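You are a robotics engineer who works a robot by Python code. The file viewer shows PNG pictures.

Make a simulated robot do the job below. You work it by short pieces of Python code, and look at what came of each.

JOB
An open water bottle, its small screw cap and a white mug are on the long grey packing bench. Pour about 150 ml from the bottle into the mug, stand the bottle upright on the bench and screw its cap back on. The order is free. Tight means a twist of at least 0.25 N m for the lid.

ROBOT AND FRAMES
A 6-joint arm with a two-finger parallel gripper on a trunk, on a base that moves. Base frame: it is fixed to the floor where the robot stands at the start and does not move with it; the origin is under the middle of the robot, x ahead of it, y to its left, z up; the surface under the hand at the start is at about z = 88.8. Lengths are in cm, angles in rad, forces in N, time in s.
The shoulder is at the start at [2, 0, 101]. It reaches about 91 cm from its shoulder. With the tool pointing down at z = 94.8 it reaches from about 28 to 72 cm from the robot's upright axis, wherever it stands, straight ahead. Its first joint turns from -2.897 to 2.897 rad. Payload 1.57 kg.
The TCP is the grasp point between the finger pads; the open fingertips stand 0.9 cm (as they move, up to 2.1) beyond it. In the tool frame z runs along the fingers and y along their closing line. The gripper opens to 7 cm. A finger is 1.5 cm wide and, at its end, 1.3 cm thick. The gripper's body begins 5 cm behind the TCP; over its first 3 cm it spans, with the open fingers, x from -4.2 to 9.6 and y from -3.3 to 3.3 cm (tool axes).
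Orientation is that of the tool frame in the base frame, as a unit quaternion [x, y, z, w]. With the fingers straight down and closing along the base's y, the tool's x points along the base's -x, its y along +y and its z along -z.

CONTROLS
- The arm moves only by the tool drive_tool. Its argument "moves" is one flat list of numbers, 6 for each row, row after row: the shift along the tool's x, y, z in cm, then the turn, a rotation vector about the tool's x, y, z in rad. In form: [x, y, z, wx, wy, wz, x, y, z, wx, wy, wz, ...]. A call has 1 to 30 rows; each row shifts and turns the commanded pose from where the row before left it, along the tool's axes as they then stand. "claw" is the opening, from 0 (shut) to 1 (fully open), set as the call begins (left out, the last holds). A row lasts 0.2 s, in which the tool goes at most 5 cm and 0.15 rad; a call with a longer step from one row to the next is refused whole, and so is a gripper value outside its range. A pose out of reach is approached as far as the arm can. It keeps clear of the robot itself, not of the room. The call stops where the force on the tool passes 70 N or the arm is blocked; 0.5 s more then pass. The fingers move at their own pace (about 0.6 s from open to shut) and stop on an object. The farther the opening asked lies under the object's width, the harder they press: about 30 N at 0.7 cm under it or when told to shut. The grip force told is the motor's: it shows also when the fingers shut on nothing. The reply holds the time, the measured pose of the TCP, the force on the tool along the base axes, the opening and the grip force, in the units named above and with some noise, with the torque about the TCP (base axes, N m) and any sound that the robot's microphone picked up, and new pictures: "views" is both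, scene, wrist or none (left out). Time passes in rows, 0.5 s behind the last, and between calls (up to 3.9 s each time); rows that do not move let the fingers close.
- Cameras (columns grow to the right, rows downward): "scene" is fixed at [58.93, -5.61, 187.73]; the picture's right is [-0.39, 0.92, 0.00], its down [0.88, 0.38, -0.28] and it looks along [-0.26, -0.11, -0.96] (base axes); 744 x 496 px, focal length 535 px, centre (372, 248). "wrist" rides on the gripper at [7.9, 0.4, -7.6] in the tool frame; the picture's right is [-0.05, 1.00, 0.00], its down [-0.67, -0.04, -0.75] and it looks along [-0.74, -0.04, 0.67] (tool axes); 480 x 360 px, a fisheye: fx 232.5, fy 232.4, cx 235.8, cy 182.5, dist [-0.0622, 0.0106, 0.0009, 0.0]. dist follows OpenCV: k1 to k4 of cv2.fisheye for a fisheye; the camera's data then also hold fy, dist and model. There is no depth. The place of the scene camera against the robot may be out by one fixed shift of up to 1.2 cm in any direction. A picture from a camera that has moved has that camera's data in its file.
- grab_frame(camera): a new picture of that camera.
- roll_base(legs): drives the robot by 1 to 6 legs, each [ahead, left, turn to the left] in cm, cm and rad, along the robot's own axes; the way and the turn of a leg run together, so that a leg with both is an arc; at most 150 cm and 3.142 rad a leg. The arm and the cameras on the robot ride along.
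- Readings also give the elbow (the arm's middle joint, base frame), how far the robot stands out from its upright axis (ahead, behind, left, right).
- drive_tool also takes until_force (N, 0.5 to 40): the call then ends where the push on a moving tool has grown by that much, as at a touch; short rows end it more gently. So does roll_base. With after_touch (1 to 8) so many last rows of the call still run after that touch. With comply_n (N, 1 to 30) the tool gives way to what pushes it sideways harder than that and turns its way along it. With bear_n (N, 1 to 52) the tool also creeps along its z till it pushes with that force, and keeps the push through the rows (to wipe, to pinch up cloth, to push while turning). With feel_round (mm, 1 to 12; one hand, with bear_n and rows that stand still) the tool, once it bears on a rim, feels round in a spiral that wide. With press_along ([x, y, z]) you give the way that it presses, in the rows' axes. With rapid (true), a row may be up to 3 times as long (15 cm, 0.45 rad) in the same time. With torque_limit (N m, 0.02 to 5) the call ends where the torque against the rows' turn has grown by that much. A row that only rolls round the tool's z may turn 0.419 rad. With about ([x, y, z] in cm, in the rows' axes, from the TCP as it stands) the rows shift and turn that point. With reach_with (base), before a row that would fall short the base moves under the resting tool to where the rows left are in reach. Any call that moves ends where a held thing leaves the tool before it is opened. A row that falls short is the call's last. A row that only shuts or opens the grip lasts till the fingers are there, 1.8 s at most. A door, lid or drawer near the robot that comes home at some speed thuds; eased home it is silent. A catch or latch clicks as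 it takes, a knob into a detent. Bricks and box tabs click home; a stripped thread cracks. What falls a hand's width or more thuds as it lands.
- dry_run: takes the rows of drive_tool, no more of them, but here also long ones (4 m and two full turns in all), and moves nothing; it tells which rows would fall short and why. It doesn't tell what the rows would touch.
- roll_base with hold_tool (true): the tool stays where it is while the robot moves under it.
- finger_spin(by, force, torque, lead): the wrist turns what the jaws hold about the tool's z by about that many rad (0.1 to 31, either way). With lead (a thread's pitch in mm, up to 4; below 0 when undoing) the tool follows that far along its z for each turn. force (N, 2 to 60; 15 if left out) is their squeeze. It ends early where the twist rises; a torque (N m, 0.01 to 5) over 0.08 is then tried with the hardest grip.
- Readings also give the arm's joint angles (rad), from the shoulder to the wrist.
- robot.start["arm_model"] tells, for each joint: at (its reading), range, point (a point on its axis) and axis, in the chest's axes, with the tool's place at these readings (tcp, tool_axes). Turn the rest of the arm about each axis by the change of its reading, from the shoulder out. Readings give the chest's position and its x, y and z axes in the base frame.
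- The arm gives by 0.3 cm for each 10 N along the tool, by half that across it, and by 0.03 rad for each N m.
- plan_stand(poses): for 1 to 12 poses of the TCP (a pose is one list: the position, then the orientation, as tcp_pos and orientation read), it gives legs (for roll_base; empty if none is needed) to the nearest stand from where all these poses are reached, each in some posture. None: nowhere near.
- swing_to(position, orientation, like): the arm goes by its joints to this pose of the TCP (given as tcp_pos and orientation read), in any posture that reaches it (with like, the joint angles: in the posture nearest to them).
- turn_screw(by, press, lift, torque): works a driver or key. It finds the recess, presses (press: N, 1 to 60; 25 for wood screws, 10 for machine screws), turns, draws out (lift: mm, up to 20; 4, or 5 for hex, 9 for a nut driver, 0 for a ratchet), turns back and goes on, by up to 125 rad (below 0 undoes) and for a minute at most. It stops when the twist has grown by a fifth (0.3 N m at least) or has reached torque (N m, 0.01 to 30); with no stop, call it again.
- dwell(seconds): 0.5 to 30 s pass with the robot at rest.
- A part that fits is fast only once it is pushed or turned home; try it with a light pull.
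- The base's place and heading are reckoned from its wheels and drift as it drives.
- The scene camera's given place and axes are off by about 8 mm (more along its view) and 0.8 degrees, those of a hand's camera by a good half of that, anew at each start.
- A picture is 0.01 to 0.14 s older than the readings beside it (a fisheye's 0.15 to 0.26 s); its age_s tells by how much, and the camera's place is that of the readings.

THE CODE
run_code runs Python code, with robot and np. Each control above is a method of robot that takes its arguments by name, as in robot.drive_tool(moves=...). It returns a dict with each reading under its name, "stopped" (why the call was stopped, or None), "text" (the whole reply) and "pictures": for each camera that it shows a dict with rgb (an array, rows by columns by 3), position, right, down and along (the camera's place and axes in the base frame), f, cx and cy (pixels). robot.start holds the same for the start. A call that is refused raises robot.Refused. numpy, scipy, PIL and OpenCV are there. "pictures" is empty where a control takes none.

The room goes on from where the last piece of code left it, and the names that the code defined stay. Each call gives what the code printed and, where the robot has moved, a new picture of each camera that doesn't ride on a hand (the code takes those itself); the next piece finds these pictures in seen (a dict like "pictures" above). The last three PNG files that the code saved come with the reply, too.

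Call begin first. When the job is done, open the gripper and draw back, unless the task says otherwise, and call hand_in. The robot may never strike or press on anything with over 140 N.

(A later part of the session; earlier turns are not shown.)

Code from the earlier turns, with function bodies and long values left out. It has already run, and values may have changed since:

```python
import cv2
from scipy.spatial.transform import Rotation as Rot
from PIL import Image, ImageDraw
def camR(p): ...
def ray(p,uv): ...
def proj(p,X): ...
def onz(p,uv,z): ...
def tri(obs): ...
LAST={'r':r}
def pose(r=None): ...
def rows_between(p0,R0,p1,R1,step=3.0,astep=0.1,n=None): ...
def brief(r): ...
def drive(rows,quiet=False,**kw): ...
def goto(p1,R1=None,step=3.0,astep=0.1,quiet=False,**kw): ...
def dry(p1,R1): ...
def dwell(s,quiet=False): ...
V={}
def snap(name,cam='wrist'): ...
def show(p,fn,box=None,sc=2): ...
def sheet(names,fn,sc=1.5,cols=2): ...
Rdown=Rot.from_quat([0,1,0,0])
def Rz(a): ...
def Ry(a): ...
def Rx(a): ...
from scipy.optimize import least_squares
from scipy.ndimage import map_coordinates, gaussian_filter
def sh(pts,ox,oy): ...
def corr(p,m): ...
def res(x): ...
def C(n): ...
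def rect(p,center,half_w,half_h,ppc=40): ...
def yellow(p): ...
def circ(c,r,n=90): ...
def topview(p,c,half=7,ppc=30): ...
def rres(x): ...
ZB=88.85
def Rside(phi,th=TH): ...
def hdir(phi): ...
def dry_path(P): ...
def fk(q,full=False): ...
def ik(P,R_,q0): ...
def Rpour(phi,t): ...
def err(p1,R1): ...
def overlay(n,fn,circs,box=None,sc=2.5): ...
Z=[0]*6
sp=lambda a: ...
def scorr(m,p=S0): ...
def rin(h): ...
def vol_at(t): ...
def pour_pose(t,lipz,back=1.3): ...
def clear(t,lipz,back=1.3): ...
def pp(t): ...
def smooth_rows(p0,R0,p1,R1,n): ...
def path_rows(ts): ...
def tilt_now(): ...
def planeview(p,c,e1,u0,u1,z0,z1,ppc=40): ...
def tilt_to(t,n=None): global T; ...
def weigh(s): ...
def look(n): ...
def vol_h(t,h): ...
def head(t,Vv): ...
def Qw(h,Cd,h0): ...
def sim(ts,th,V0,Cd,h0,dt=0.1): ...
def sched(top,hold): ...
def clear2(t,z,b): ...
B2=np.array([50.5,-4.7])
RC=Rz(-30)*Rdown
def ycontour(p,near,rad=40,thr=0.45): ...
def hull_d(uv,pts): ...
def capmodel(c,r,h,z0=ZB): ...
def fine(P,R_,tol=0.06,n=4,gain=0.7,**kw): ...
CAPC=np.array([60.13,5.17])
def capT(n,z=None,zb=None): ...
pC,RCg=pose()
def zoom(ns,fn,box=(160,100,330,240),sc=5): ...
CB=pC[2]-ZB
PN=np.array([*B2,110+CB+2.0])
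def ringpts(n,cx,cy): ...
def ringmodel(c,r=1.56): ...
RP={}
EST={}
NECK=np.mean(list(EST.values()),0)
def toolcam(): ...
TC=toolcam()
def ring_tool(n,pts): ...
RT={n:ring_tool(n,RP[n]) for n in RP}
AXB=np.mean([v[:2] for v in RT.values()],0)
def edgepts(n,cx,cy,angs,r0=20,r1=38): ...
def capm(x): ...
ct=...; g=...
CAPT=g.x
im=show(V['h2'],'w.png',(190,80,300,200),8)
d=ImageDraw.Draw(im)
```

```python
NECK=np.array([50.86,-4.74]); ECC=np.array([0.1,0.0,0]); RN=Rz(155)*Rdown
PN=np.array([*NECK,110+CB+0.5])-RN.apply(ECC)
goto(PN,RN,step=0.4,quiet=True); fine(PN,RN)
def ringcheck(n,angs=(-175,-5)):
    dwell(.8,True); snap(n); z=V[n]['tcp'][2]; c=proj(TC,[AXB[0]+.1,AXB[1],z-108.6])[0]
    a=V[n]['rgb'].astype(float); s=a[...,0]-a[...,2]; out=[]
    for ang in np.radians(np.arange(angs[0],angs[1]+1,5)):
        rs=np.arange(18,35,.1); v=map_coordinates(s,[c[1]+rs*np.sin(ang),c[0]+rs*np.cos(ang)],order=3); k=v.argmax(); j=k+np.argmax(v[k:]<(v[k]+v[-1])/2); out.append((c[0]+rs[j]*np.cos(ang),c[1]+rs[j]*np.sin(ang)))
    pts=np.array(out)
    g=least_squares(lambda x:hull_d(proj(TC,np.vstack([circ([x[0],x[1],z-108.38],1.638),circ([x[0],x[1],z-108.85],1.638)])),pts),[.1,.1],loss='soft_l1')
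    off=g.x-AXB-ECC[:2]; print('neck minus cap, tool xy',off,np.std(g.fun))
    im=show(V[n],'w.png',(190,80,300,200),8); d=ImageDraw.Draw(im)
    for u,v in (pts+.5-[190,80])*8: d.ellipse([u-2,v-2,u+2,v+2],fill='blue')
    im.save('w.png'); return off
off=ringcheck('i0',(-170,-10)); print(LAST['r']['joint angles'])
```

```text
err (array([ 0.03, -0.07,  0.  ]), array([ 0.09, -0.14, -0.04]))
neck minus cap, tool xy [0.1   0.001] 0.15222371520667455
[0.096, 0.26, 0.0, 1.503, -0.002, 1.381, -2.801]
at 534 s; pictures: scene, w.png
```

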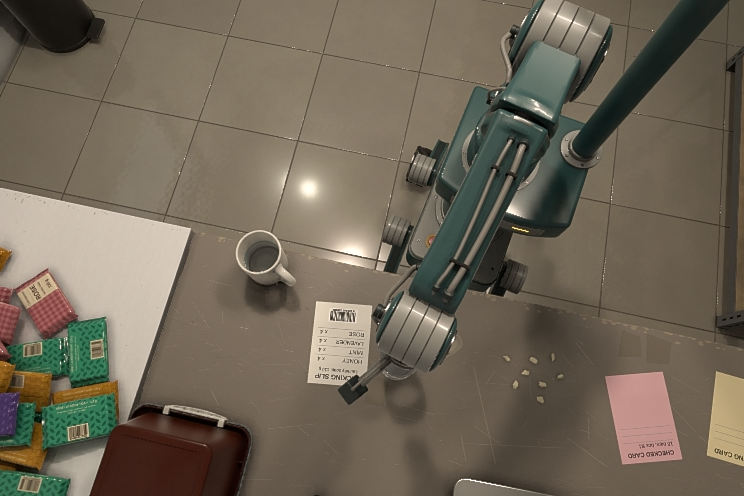

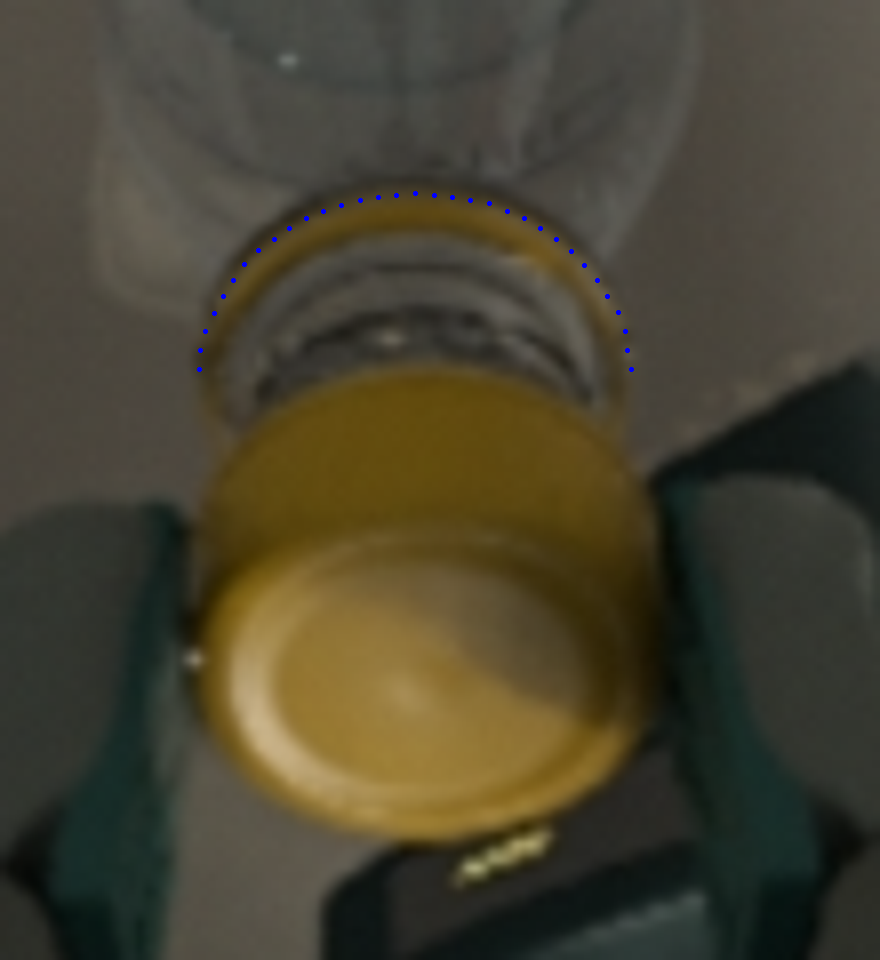

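```python
drive([[0.06,0,0.1,0,0,0],Z],quiet=True); print(pose()[0])
r=drive([[0,0,0.05,0,0,0]]*30,until_force=3.0); r=dwell(2)
print('cap bottom z',r['tcp_pos'][2]-CB); snap('i1'); show(V['i1'],'w.png',(160,40,330,200),6)
```

```text
[ 50.88  -4.73 112.58]
t 536.9 p [50.77, -4.64, 112.35] q [0.976, -0.216, -0.001, 0.001] F [-0.1, -0.2, 0.0] mF None M [-0.01, -0.03, 0.04] g 3.11 29.9 stop stopped in row 7: the force on the tool changed by as much as was asked; the commanded pose now lies on the row's line, as far along as the tool got
   >> joints allow a turn about the tool's z of: [5.76, -0.175]
   >> stopped in row 7: the force on the tool changed by as much as was asked; the commanded pose now lies on the row's line, as far along as the tool got
t 538.9 p [50.75, -4.68, 112.3] q [0.976, -0.216, -0.001, 0.001] F [-0.2, 0.2, 1.2] mF [-0.13, 0.09, 0.04] M [-0.01, 0.01, 0.02] g 3.11 29.3 stop None
cap bottom z 110.13999999999999
at 539 s; pictures: scene, w.png
```

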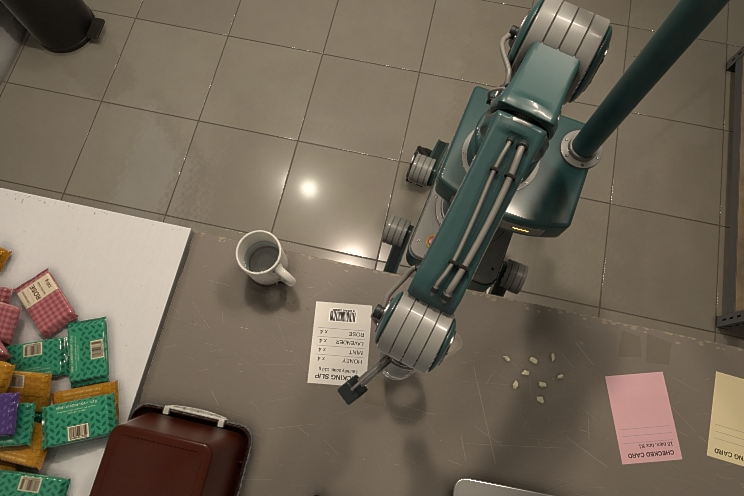

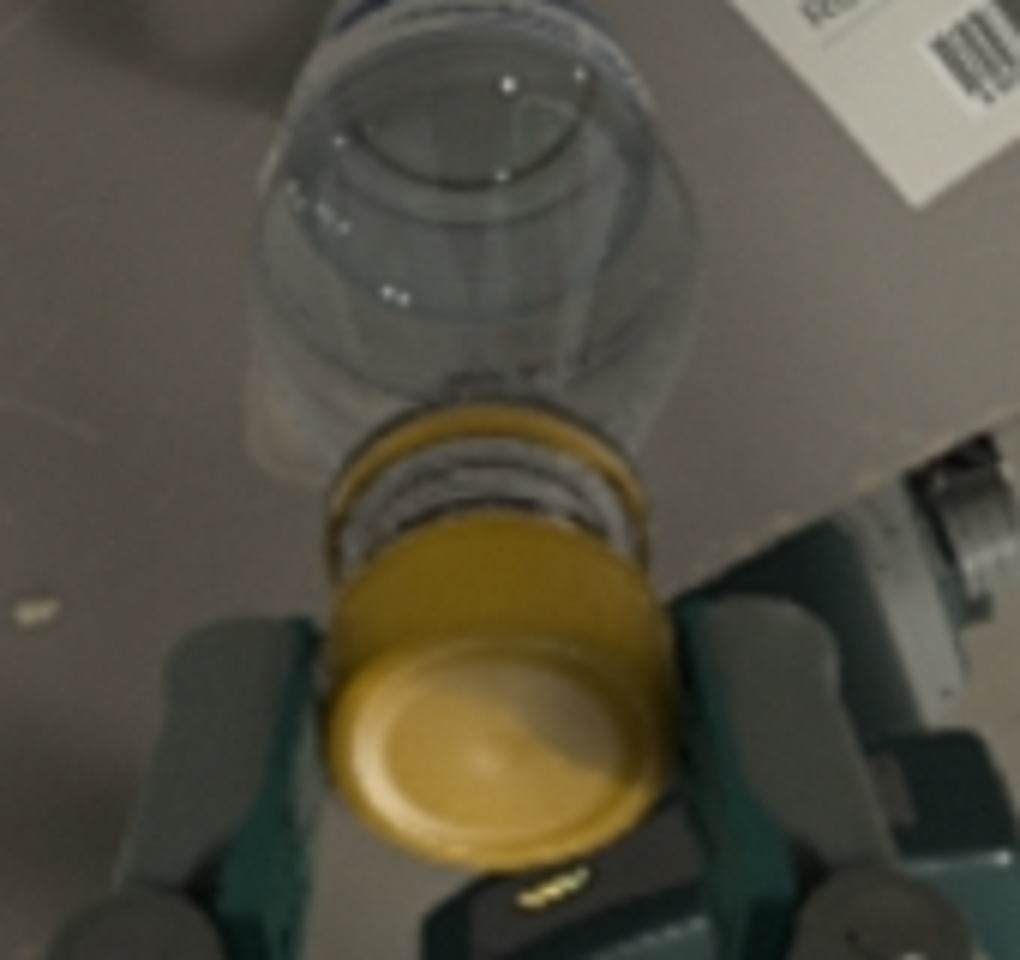

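```python
off=ringcheck('i2',(-165,-15))
for i in range(8):
    r=drive([[0,0,0.06,0,0,0]]+[Z]*4,quiet=True); print(r['tcp_pos'],round(r['tcp_pos'][2]-CB,2),r.get('mean force'),r['moment'])
    if r['mean force'][2]>2.5: break
off=ringcheck('i3',(-160,-20))
```

```text
neck minus cap, tool xy [ 0.062 -0.039] 1.434389057768293
[50.78, -4.67, 112.29] 110.13 [-0.38, 0.1, 1.72] [0.01, -0.01, -0.03]
[50.78, -4.67, 112.29] 110.13 [-0.39, -0.07, 1.85] [0.01, 0.02, -0.03]
[50.77, -4.67, 112.29] 110.13 [0.09, 0.19, 3.99] [0.03, -0.02, -0.01]
neck minus cap, tool xy [ 0.052 -0.015] 0.13888303936599608
at 544 s; pictures: scene, w.png
```

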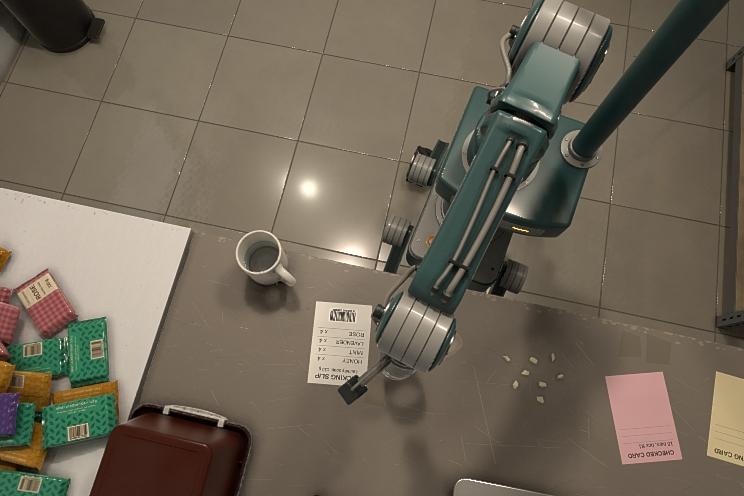

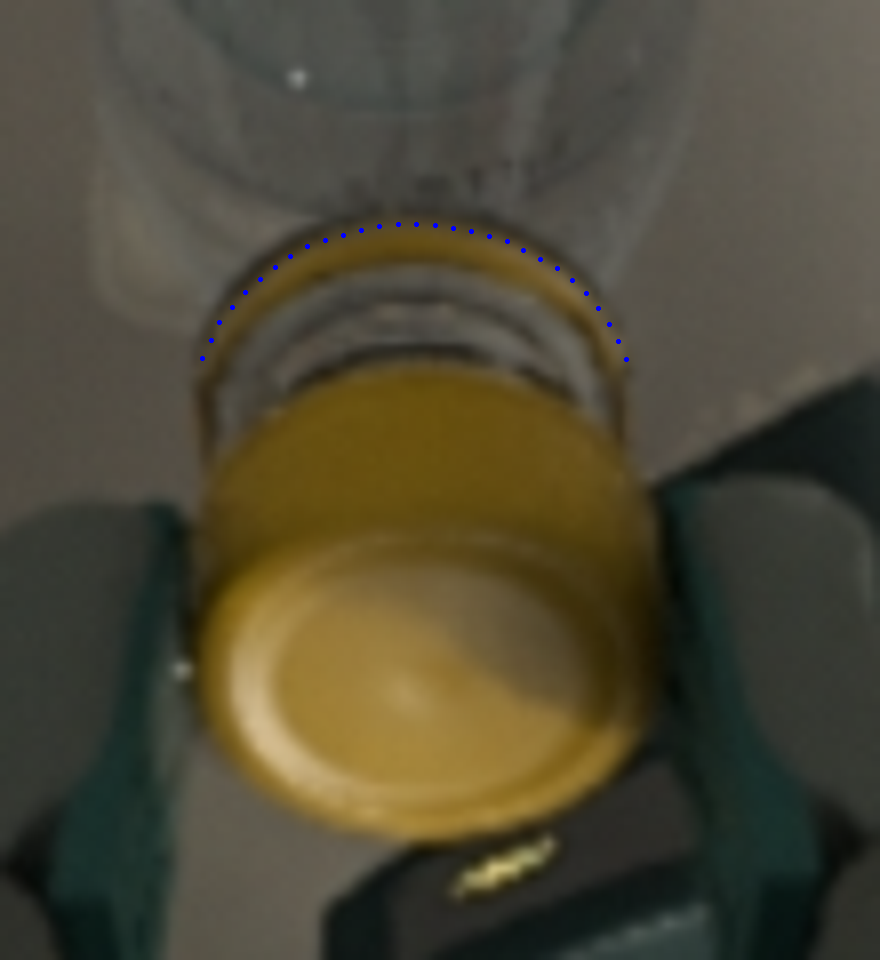

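```python
def avgFM(n=14):
    F=[];Mo=[]
    for i in range(n):
        r=dwell(0.5,True); F.append(r['mean force']); Mo.append(r['moment'])
    return np.mean(F,0),np.mean(Mo,0)
drive([[0,0,0.08,0,0,0]]+[Z]*2,quiet=True)
F1,M1=avgFM(20); print(F1,M1,pose()[0])
drive([[0,0,-0.25,0,0,0]]*2+[Z],quiet=True)
F0,M0=avgFM(20); print(F0,M0,pose()[0])
def contact(F,Mo):
    Rt=pose()[1]; f=Rt.inv().apply(F); m=Rt.inv().apply(Mo)*100
    # m = r x f with r_z=CB
    ry=(m[0]+CB*f[1])/f[2]; rx=(CB*f[0]-m[1])/f[2]; return np.array([rx,ry]),f
print(contact(F1-F0,M1-M0))
off=ringcheck('i4',(-160,-20))
```

```text
[-0.04  -0.055  3.859] [ 0.018 -0.051  0.003] [ 50.77  -4.66 112.28]
[ 0.016  0.063 -0.108] [-0.007  0.002 -0.003] [ 50.85  -4.66 112.5 ]
(array([ 0.972, -1.194]), array([-0.007,  0.139, -3.966]))
neck minus cap, tool xy [ 0.011 -0.075] 0.16992307000649876
at 566 s; pictures: scene, w.png
```

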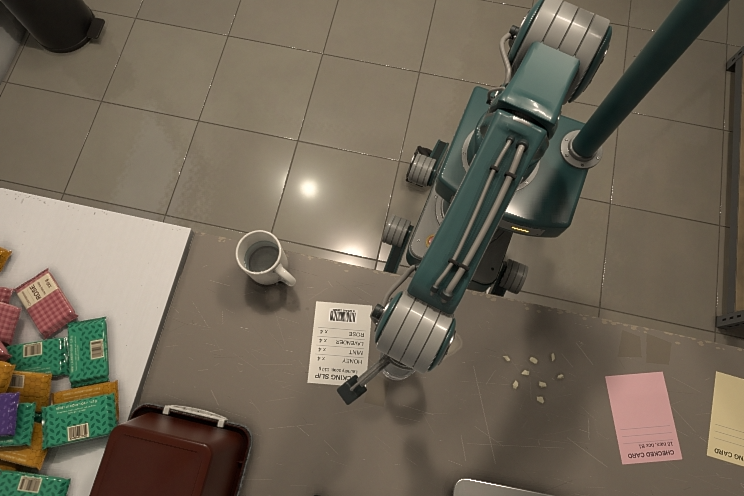

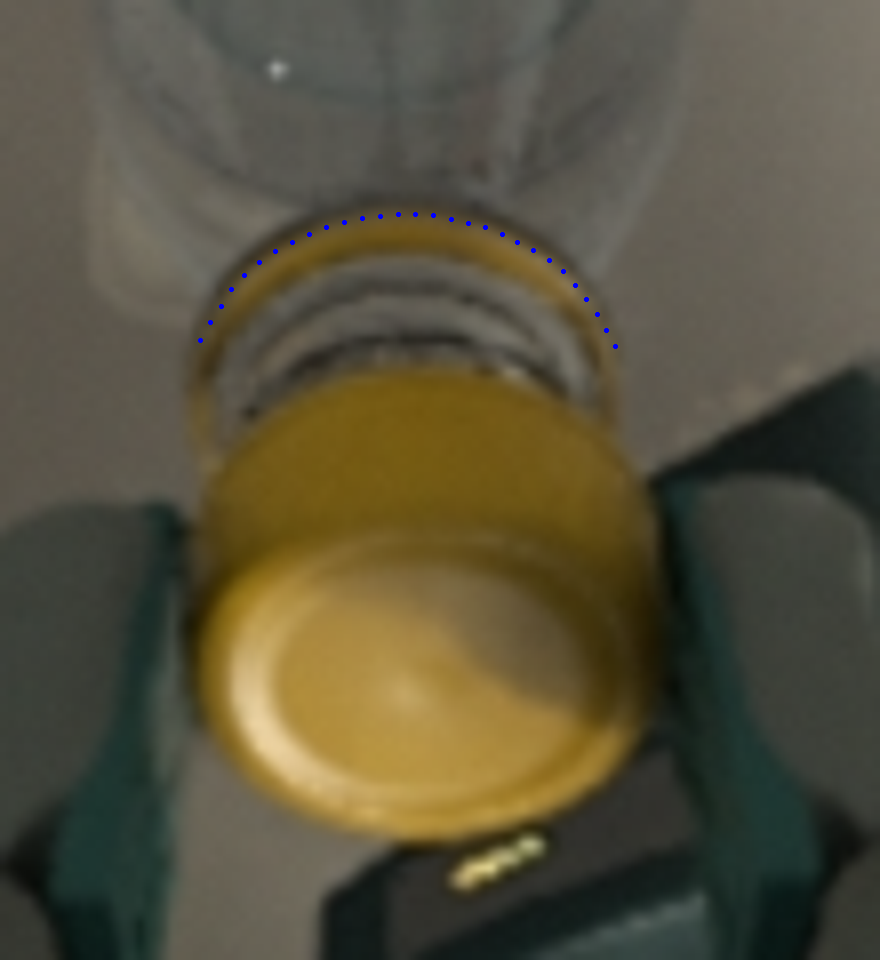

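```python
def shiftw(d,extra=1):
    return drive([list(pose()[1].inv().apply(d))+[0,0,0]]+[Z]*extra,quiet=True)
r=shiftw([0.10,0.06,0]); print(r['tcp_pos'])
def probe(n=14,dz=0.08,lim=2.5):
    for i in range(n):
        r=drive([[0,0,dz,0,0,0]]+[Z]*3,quiet=True); print(r['tcp_pos'],round(r['tcp_pos'][2]-CB,2),r.get('mean force'),r['moment'])
        if r['mean force'][2]>lim: break
probe()
snap('i5'); show(V['i5'],'w.png',(190,80,300,200),8)
```

```text
[50.95, -4.66, 112.77]
[50.91, -4.63, 112.65] 110.49 [-0.16, 0.17, -0.58] [-0.01, 0.0, 0.01]
[50.86, -4.75, 112.46] 110.3 [0.25, 0.19, 0.01] [-0.01, -0.02, -0.02]
[50.88, -4.73, 112.41] 110.25 [0.25, 0.01, -0.09] [0.01, 0.01, 0.01]
[50.98, -4.54, 112.21] 110.05 [-0.02, -0.04, 0.39] [0.0, 0.01, -0.01]
[50.94, -4.56, 112.21] 110.05 [0.39, 0.04, 1.64] [0.03, 0.0, 0.01]
[50.96, -4.54, 112.2] 110.04 [0.34, -0.47, 3.55] [-0.04, -0.02, -0.03]
at 572 s; pictures: scene, w.png
```

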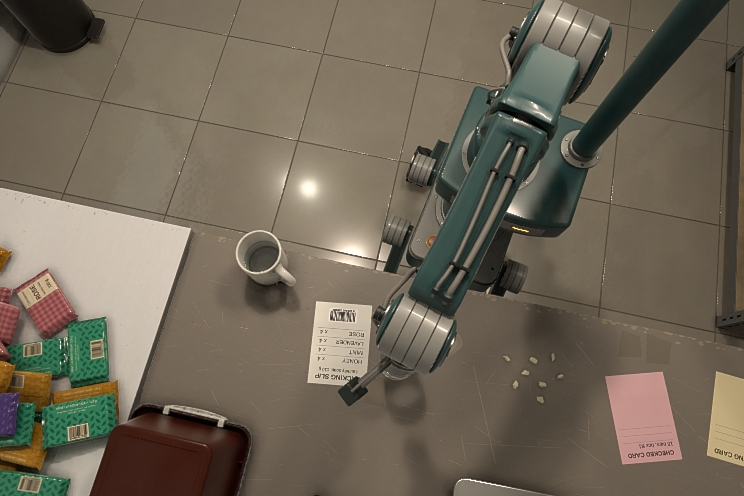

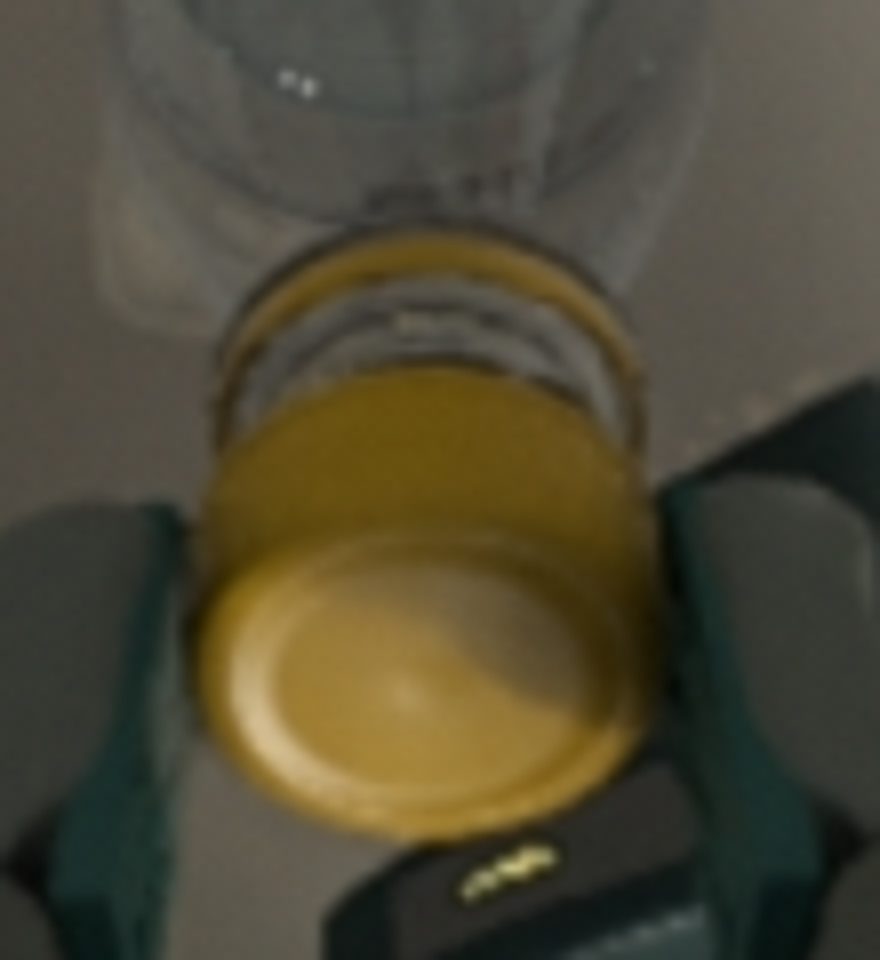

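```python
F1,M1=avgFM(24); print(F1,M1,pose()[0]); print(contact(F1-F0,M1-M0)); print('world r',-(M1-M0)[1]/F1[2]*100,(M1-M0)[0]/F1[2]*100)
off=ringcheck('i6',(-160,-20))
```

```text
[-0.031 -0.082  3.842] [-0.053 -0.019  0.001] [ 50.96  -4.54 112.19]
(array([0.986, 0.742]), array([ 0.015,  0.168, -3.949]))
world r 0.5639301594187184 -1.208111918447024
neck minus cap, tool xy [0.013 0.096] 1.9273177378528683
at 585 s; pictures: scene, w.png
```

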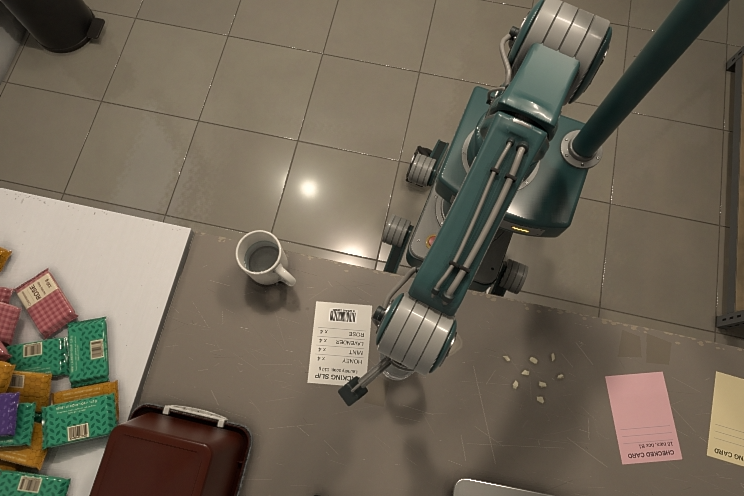

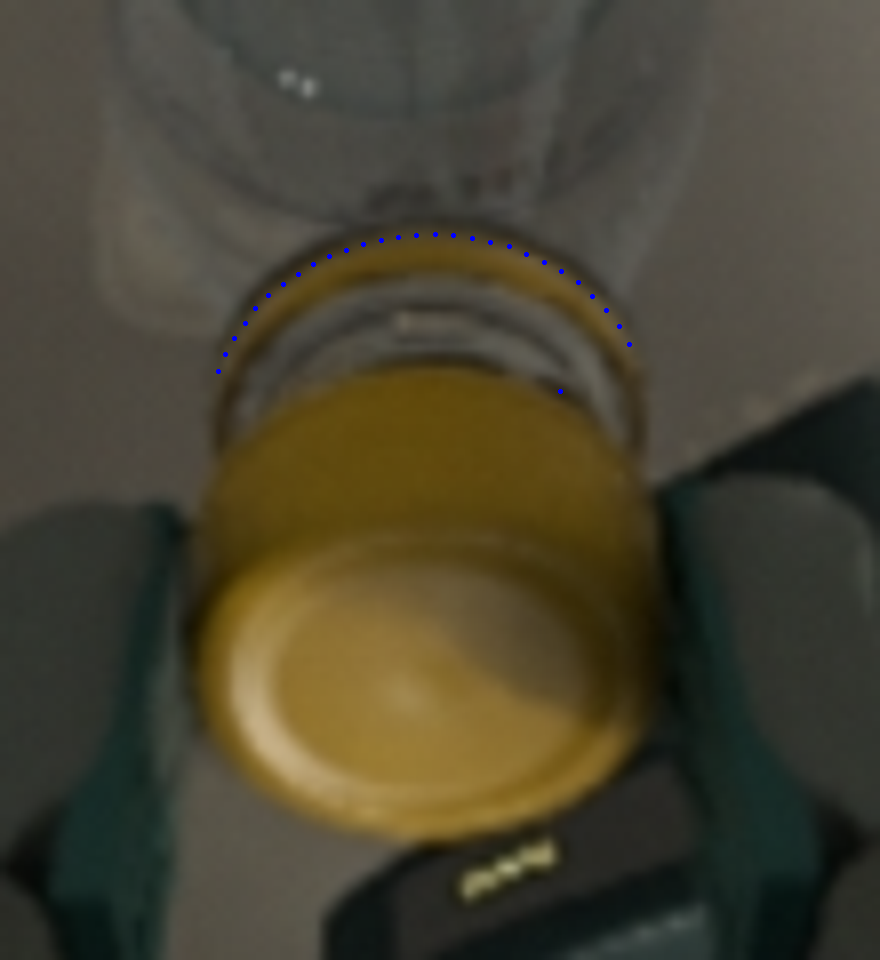

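```python
def ringoff(n,angs=(-155,-25)):
    snap(n); z=V[n]['tcp'][2]; c=proj(TC,[AXB[0]+.1,AXB[1],z-108.6])[0]
    a=V[n]['rgb'].astype(float); s=a[...,0]-a[...,2]; out=[]
    for ang in np.radians(np.arange(angs[0],angs[1]+1,5)):
        rs=np.arange(22,35,.1); v=map_coordinates(s,[c[1]+rs*np.sin(ang),c[0]+rs*np.cos(ang)],order=3); k=v.argmax(); j=k+np.argmax(v[k:]<(v[k]+v[-1])/2); out.append((c[0]+rs[j]*np.cos(ang),c[1]+rs[j]*np.sin(ang)))
    pts=np.array(out)
    g=least_squares(lambda x:hull_d(proj(TC,np.vstack([circ([x[0],x[1],z-108.38],1.638),circ([x[0],x[1],z-108.85],1.638)])),pts),[.1,.1],loss='cauchy',f_scale=.4)
    return g.x-AXB-ECC[:2]
dxy=np.array([0.10,0.05]); seated=False
for k in range(4):
    drive([[0,0,-0.35,0,0,0],[dxy[0],dxy[1],0,0,0,0],Z],quiet=True)
    r=drive([[0,0,0.05,0,0,0]]*28,until_force=3.0,quiet=True)
    r=drive([[0,0,0.1,0,0,0]]+[Z]*3,quiet=True)
    cb=r['tcp_pos'][2]-CB; print('try',k,r['tcp_pos'],round(cb,2),r['mean force'])
    F1,M1=avgFM(16); c,f_=contact(F1-F0,M1-M0); print('   contact',c,f_,'vis',ringoff(f'j{k}'))
    if cb<109.85: seated=True; break
    if F1[2]<1.5: break
    dxy=0.09*c/np.linalg.norm(c)
show(V[f'j{k}'],'w.png',(190,80,300,200),8)
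```

```text
t 590.9 p [51.01, -4.72, 111.71] q [0.976, -0.216, -0.002, 0.001] F [0.8, 0.3, -1.3] mF None M [0.0, 0.0, -0.01] g 3.11 29.7 stop stopped in row 21: the force on the tool changed by as much as was asked; the commanded pose now lies on the row's line, as far along as the tool got
   >> joints allow a turn about the tool's z of: [5.76, -0.175]
   >> stopped in row 21: the force on the tool changed by as much as was asked; the commanded pose now lies on the row's line, as far along as the tool got
try 0 [50.96, -4.75, 111.71] 109.55 [0.28, -0.22, 1.67]
   contact [ 1.044 -2.874] [ 0.257  0.241 -2.012] vis [-0.159  0.024]
at 600 s; pictures: scene, w.png
```

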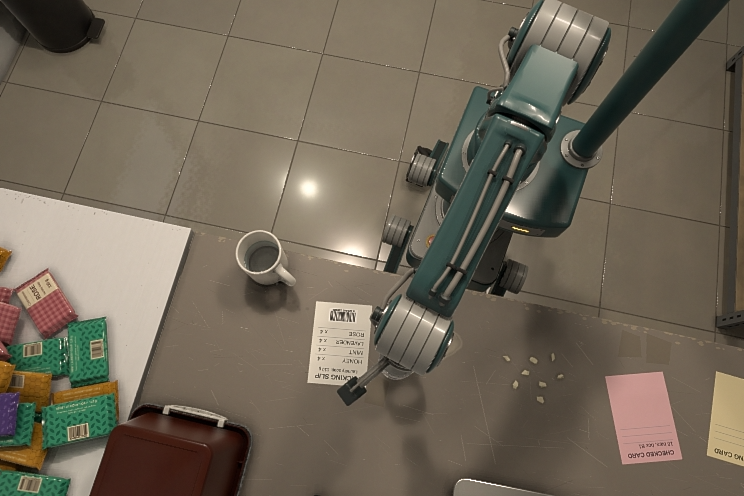

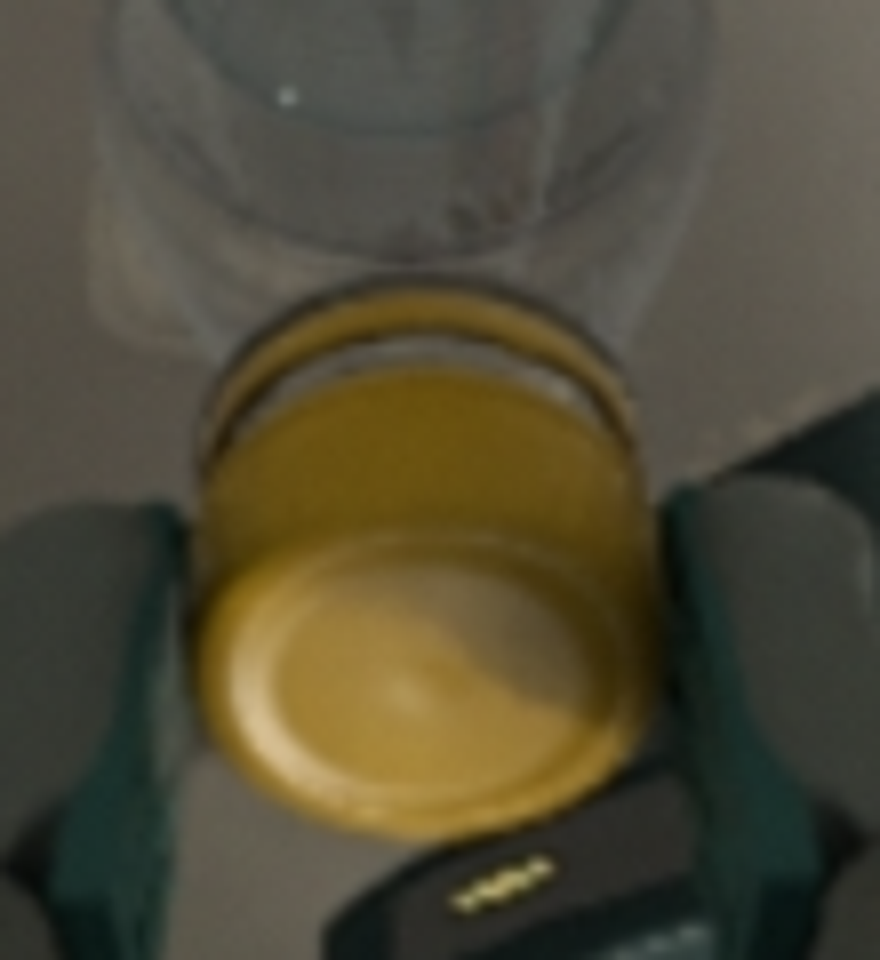

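```python
r=drive([Z]*6,bear_n=8); snap('k0')
for i in range(3):
    r=drive([[0,0,0,0,0,0.1]]*8+[Z]*2,bear_n=8,torque_limit=0.15); snap(f'k{i+1}')
    if r['stopped']: break
def worldtop(ns,fn):
    Image.fromarray(np.hstack([topview(C(n),[*NECK,97.5],8,25) for n in ns])).save(fn)
sheet([f'k{j}' for j in range(i+2)],'w.png',1.6)
```

```text
t 601.2 p [50.97, -4.77, 111.7] q [0.976, -0.216, -0.001, 0.001] F [-1.1, -0.3, 7.7] mF [-0.06, -0.59, 7.24] M [0.05, 0.01, -0.01] g 3.11 29.2 stop None
   >> joints allow a turn about the tool's z of: [5.76, -0.175]
t 603.5 p [50.93, -4.81, 111.66] q [0.815, -0.579, 0.001, -0.001] F [-0.6, 0.1, 5.4] mF [-0.77, -0.9, 8.08] M [0.0, 0.03, 0.04] g 3.11 29.3 stop None
   >> joints allow a turn about the tool's z of: [4.887, -0.873]
t 606.0 p [50.88, -4.81, 111.55] q [-0.525, 0.851, -0.001, 0.001] F [-1.7, -0.7, 8.1] mF [-1.31, -0.1, 7.56] M [0.0, 0.04, 0.0] g 3.11 29.2 stop None
   >> joints allow a turn about the tool's z of: [4.189, -1.745]
t 608.4 p [50.83, -4.81, 111.62] q [-0.152, 0.988, -0.001, 0.001] F [-0.6, 1.2, 8.2] mF [-1.11, 0.51, 8.24] M [-0.01, 0.05, 0.02] g 3.11 28.7 stop None
   >> joints allow a turn about the tool's z of: [3.316, -2.618]
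at 608 s; pictures: scene, w.png
```

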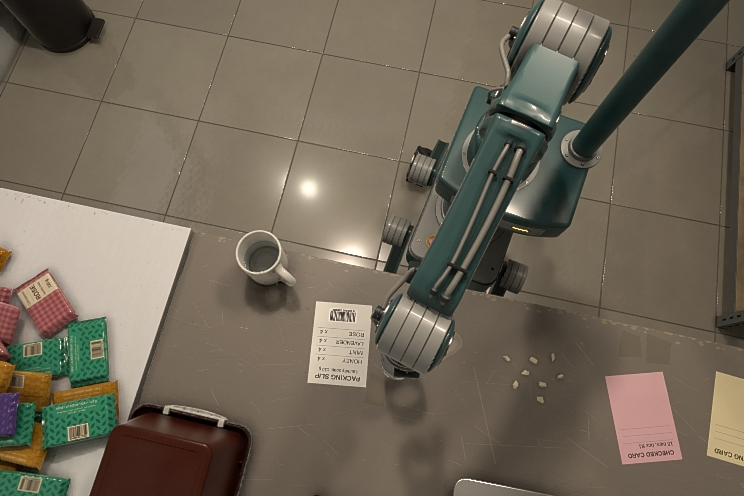

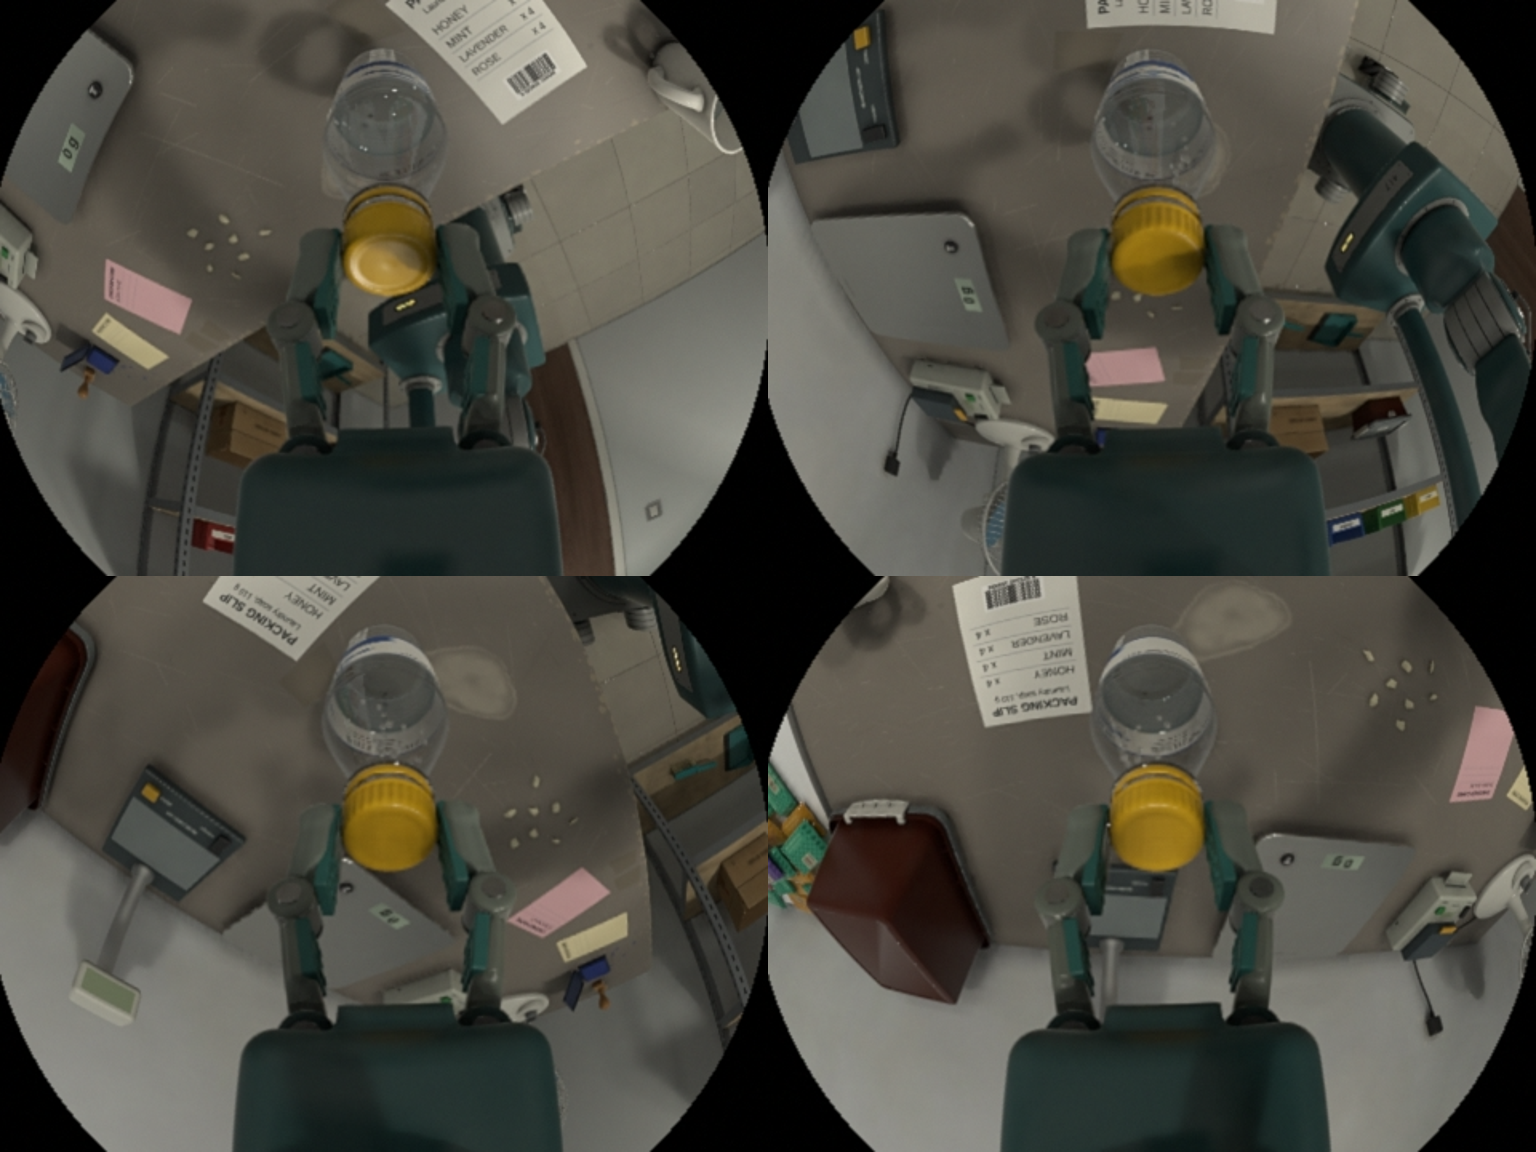

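```python
shiftw([-0.1,0.03,0]); 
for i in range(3,7):
    r=drive([[0,0,0,0,0,0.1]]*(8 if i<6 else 6)+[Z]*2,bear_n=10,torque_limit=0.15); snap(f'k{i+1}')
    if r['stopped']: break
def Cfix(n):
    p=dict(TC); Rt=Rot.from_quat(V[n]['q']); p['rgb']=V[n]['rgb']; p['position']=V[n]['tcp']+Rt.apply(TC['position']-[AXB[0],AXB[1],0])
    for k in('right','down','along'): p[k]=Rt.apply(TC[k])
    return p
def unwrap(n):
    p=Cfix(n); a=np.radians(np.arange(0,360,0.3)); z=np.arange(100.5,93,-0.06)
    X=np.stack([NECK[0]+3.15*np.cos(a)[None]+0*z[:,None],NECK[1]+3.15*np.sin(a)[None]+0*z[:,None],z[:,None]+0*a[None]],-1)
    uv=proj(p,X.reshape(-1,3)).reshape(len(z),len(a),2).astype(np.float32); im=np.ascontiguousarray(cv2.remap(p['rgb'],uv[...,0],uv[...,1],cv2.INTER_CUBIC))
    im=np.clip(im*1.5,0,255).astype(np.uint8); cv2.putText(im,n,(5,15),0,0.5,(255,0,0),1); return im
Image.fromarray(np.vstack([unwrap(f'k{j}') for j in range(i+2)])).save('w.png')
zoom(['k0',f'k{i+1}'],'w2.png',(180,20,310,200),5)
```

```text
t 611.0 p [50.81, -4.71, 111.39] q [0.243, 0.97, -0.001, 0.0] F [-0.9, 0.4, 11.2] mF [-0.8, 0.4, 10.51] M [-0.21, 0.0, 0.02] g 3.11 30.1 stop None
   >> joints allow a turn about the tool's z of: [2.618, -3.316]
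t 613.3 p [50.83, -4.71, 111.52] q [0.601, 0.799, -0.002, -0.001] F [-0.2, 1.8, 8.0] mF [0.27, 1.18, 9.78] M [0.04, 0.03, 0.02] g 3.11 29.3 stop None
   >> joints allow a turn about the tool's z of: [1.745, -4.189]
t 615.9 p [50.61, -4.8, 111.34] q [0.865, 0.502, -0.002, 0.0] F [0.1, -0.5, 8.1] mF [-0.1, -0.34, 10.14] M [-0.04, 0.2, 0.04] g 3.11 29.2 stop None
   >> joints allow a turn about the tool's z of: [0.873, -4.887]
t 617.7 p [50.9, -4.75, 111.34] q [0.974, 0.224, 0.0, -0.001] F [-0.4, 0.1, 8.7] mF [0.33, 0.18, 9.14] M [0.01, 0.04, 0.12] g 3.11 29.4 stop None
   >> joints allow a turn about the tool's z of: [0.349, -5.585]
at 618 s; pictures: scene, w.png, w2.png
```

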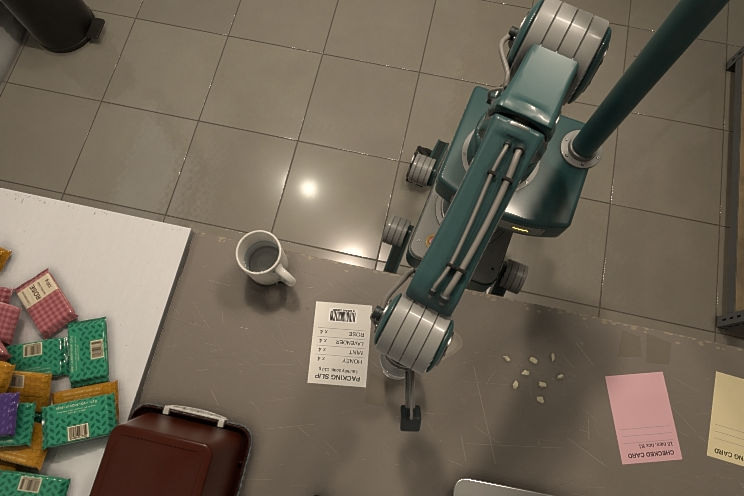

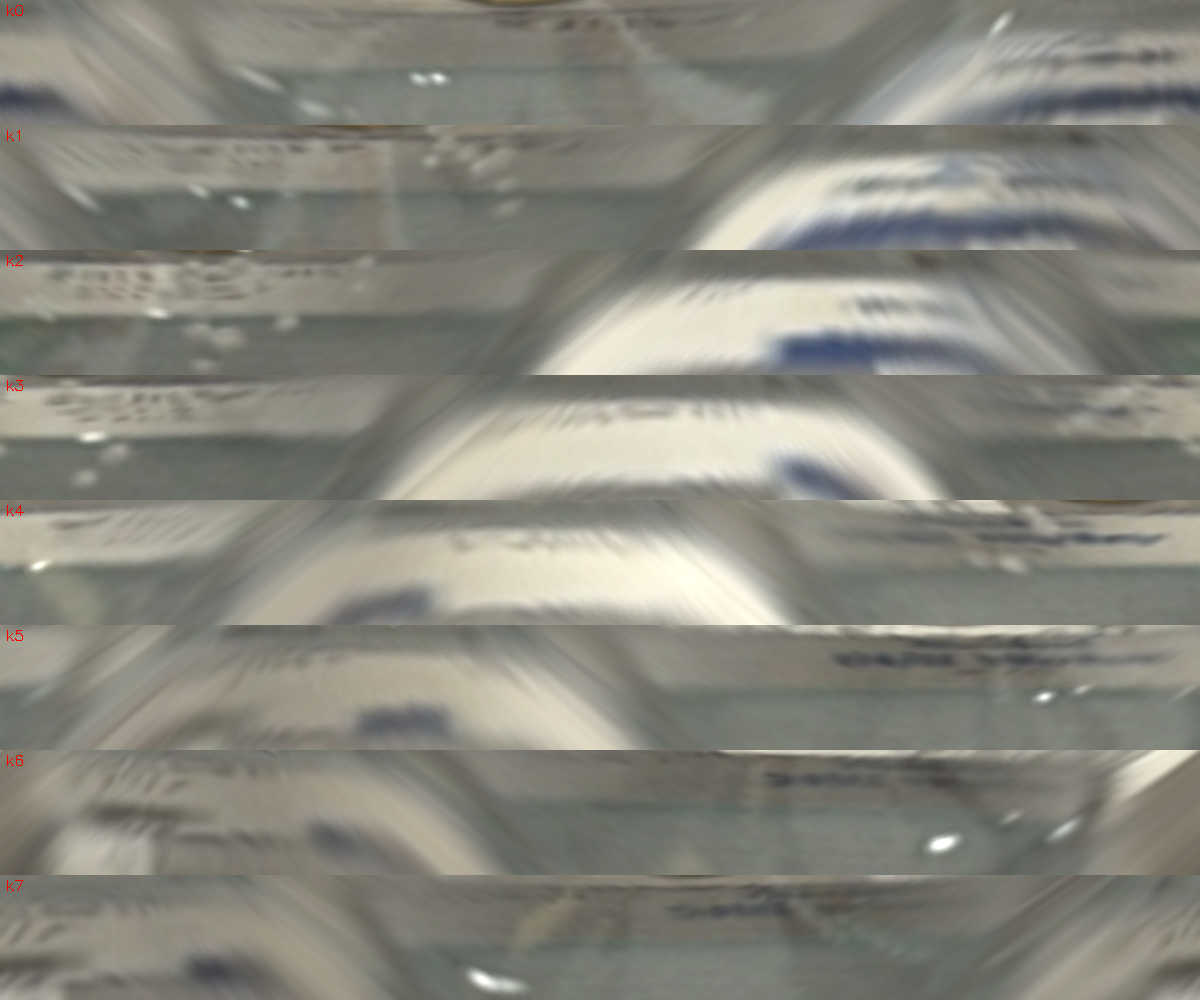

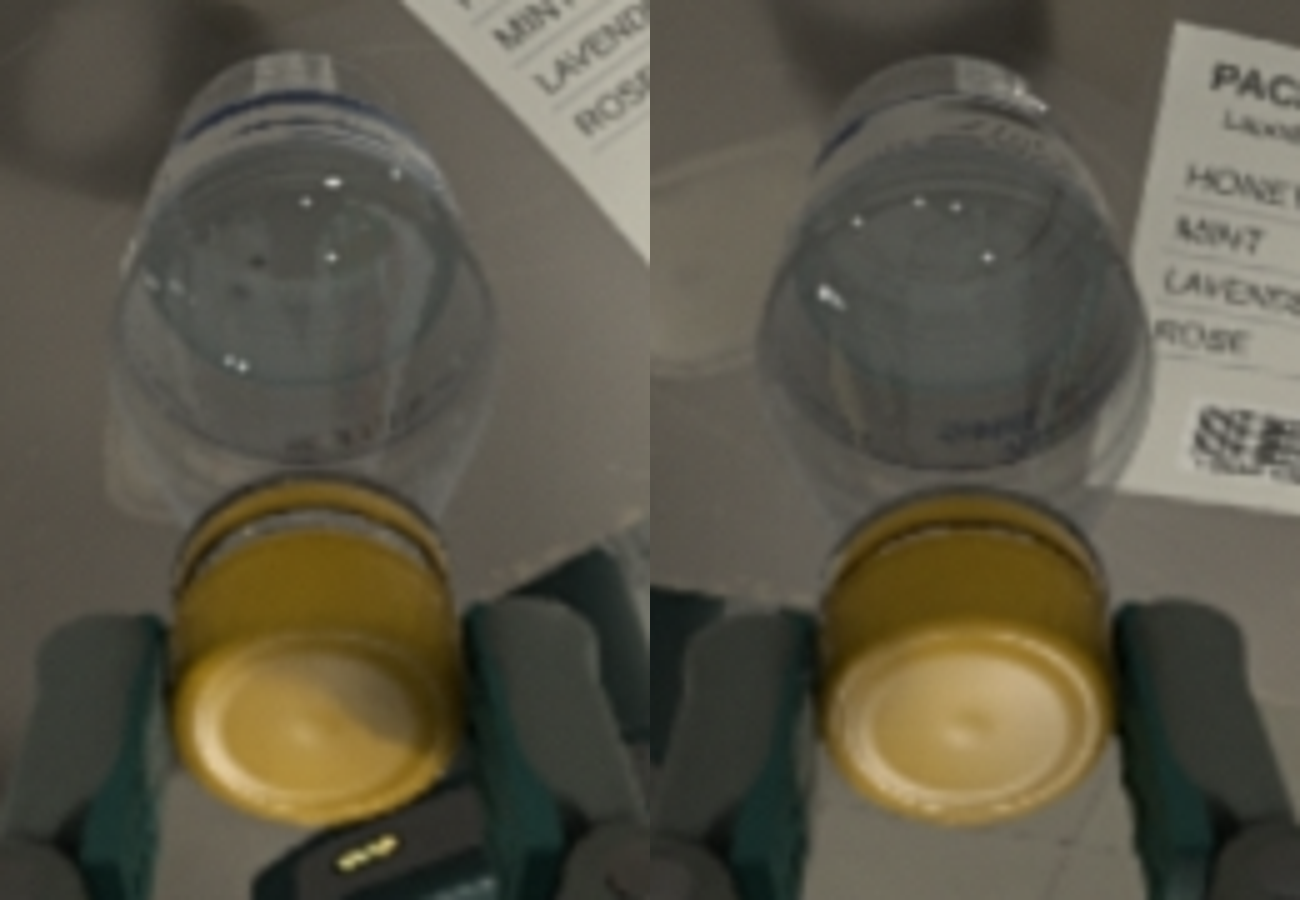

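```python
r=drive([[0,0,-0.12,0,0,0]]*2+[Z]*3)
r=drive([Z]*3,claw=4.4/7)
r=drive([[0,0,-0.2,0,0,0]]+[[0,0,0,0,0,-0.2]]*18+[Z]*2,torque_limit=0.15); dwell(.8,True); snap('m0')
print(LAST['r']['joint angles'])
def capoff(n):
    z=V[n]['tcp'][2]; c=proj(TC,[AXB[0],AXB[1],z-109.6])[0]
    a=V[n]['rgb'].astype(float); s=a[...,0]-a[...,2]; m=s>25; m[:int(c[1])-45]=0; m[int(c[1])+45:]=0; m[:,:int(c[0])-40]=0; m[:,int(c[0])+40:]=0
    ys,xs=np.nonzero(m); return xs.min(),xs.max(),ys.min(),ys.max(),xs.mean().round(2),ys.mean().round(2)
print(capoff('k7'),capoff('m0'))
zoom(['k7','m0'],'w2.png',(170,20,320,200),5)
```

```text
t 618.8 p [50.91, -4.75, 111.34] q [0.975, 0.224, -0.001, -0.001] F [0.8, -0.7, 6.9] mF [-0.39, 0.02, 7.22] M [0.02, 0.05, 0.1] g 3.11 28.8 stop None
   >> joints allow a turn about the tool's z of: [0.349, -5.585]
t 620.2 p [50.92, -4.75, 111.3] q [0.975, 0.223, -0.002, -0.001] F [0.1, 0.6, -0.4] mF [0.04, 0.14, 0.03] M [0.04, -0.02, 0.0] g 4.44 0.0 stop None
   >> joints allow a turn about the tool's z of: [0.349, -5.585]
t 624.5 p [50.82, -4.71, 111.47] q [-0.438, 0.899, 0.0, -0.002] F [-0.4, 0.2, 0.6] mF [-0.22, -0.1, 0.31] M [-0.01, 0.0, -0.02] g 4.44 0.1 stop None
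   >> joints allow a turn about the tool's z of: [4.014, -1.92]
[0.096, 0.267, 0.0, 1.527, 0.0, 1.351, -1.002]
(np.int64(214), np.int64(272), np.int64(119), np.int64(186), np.float64(242.71), np.float64(152.61)) (np.int64(213), np.int64(275), np.int64(116), np.int64(182), np.float64(243.23), np.float64(149.48))
at 625 s; pictures: scene, w2.png
```

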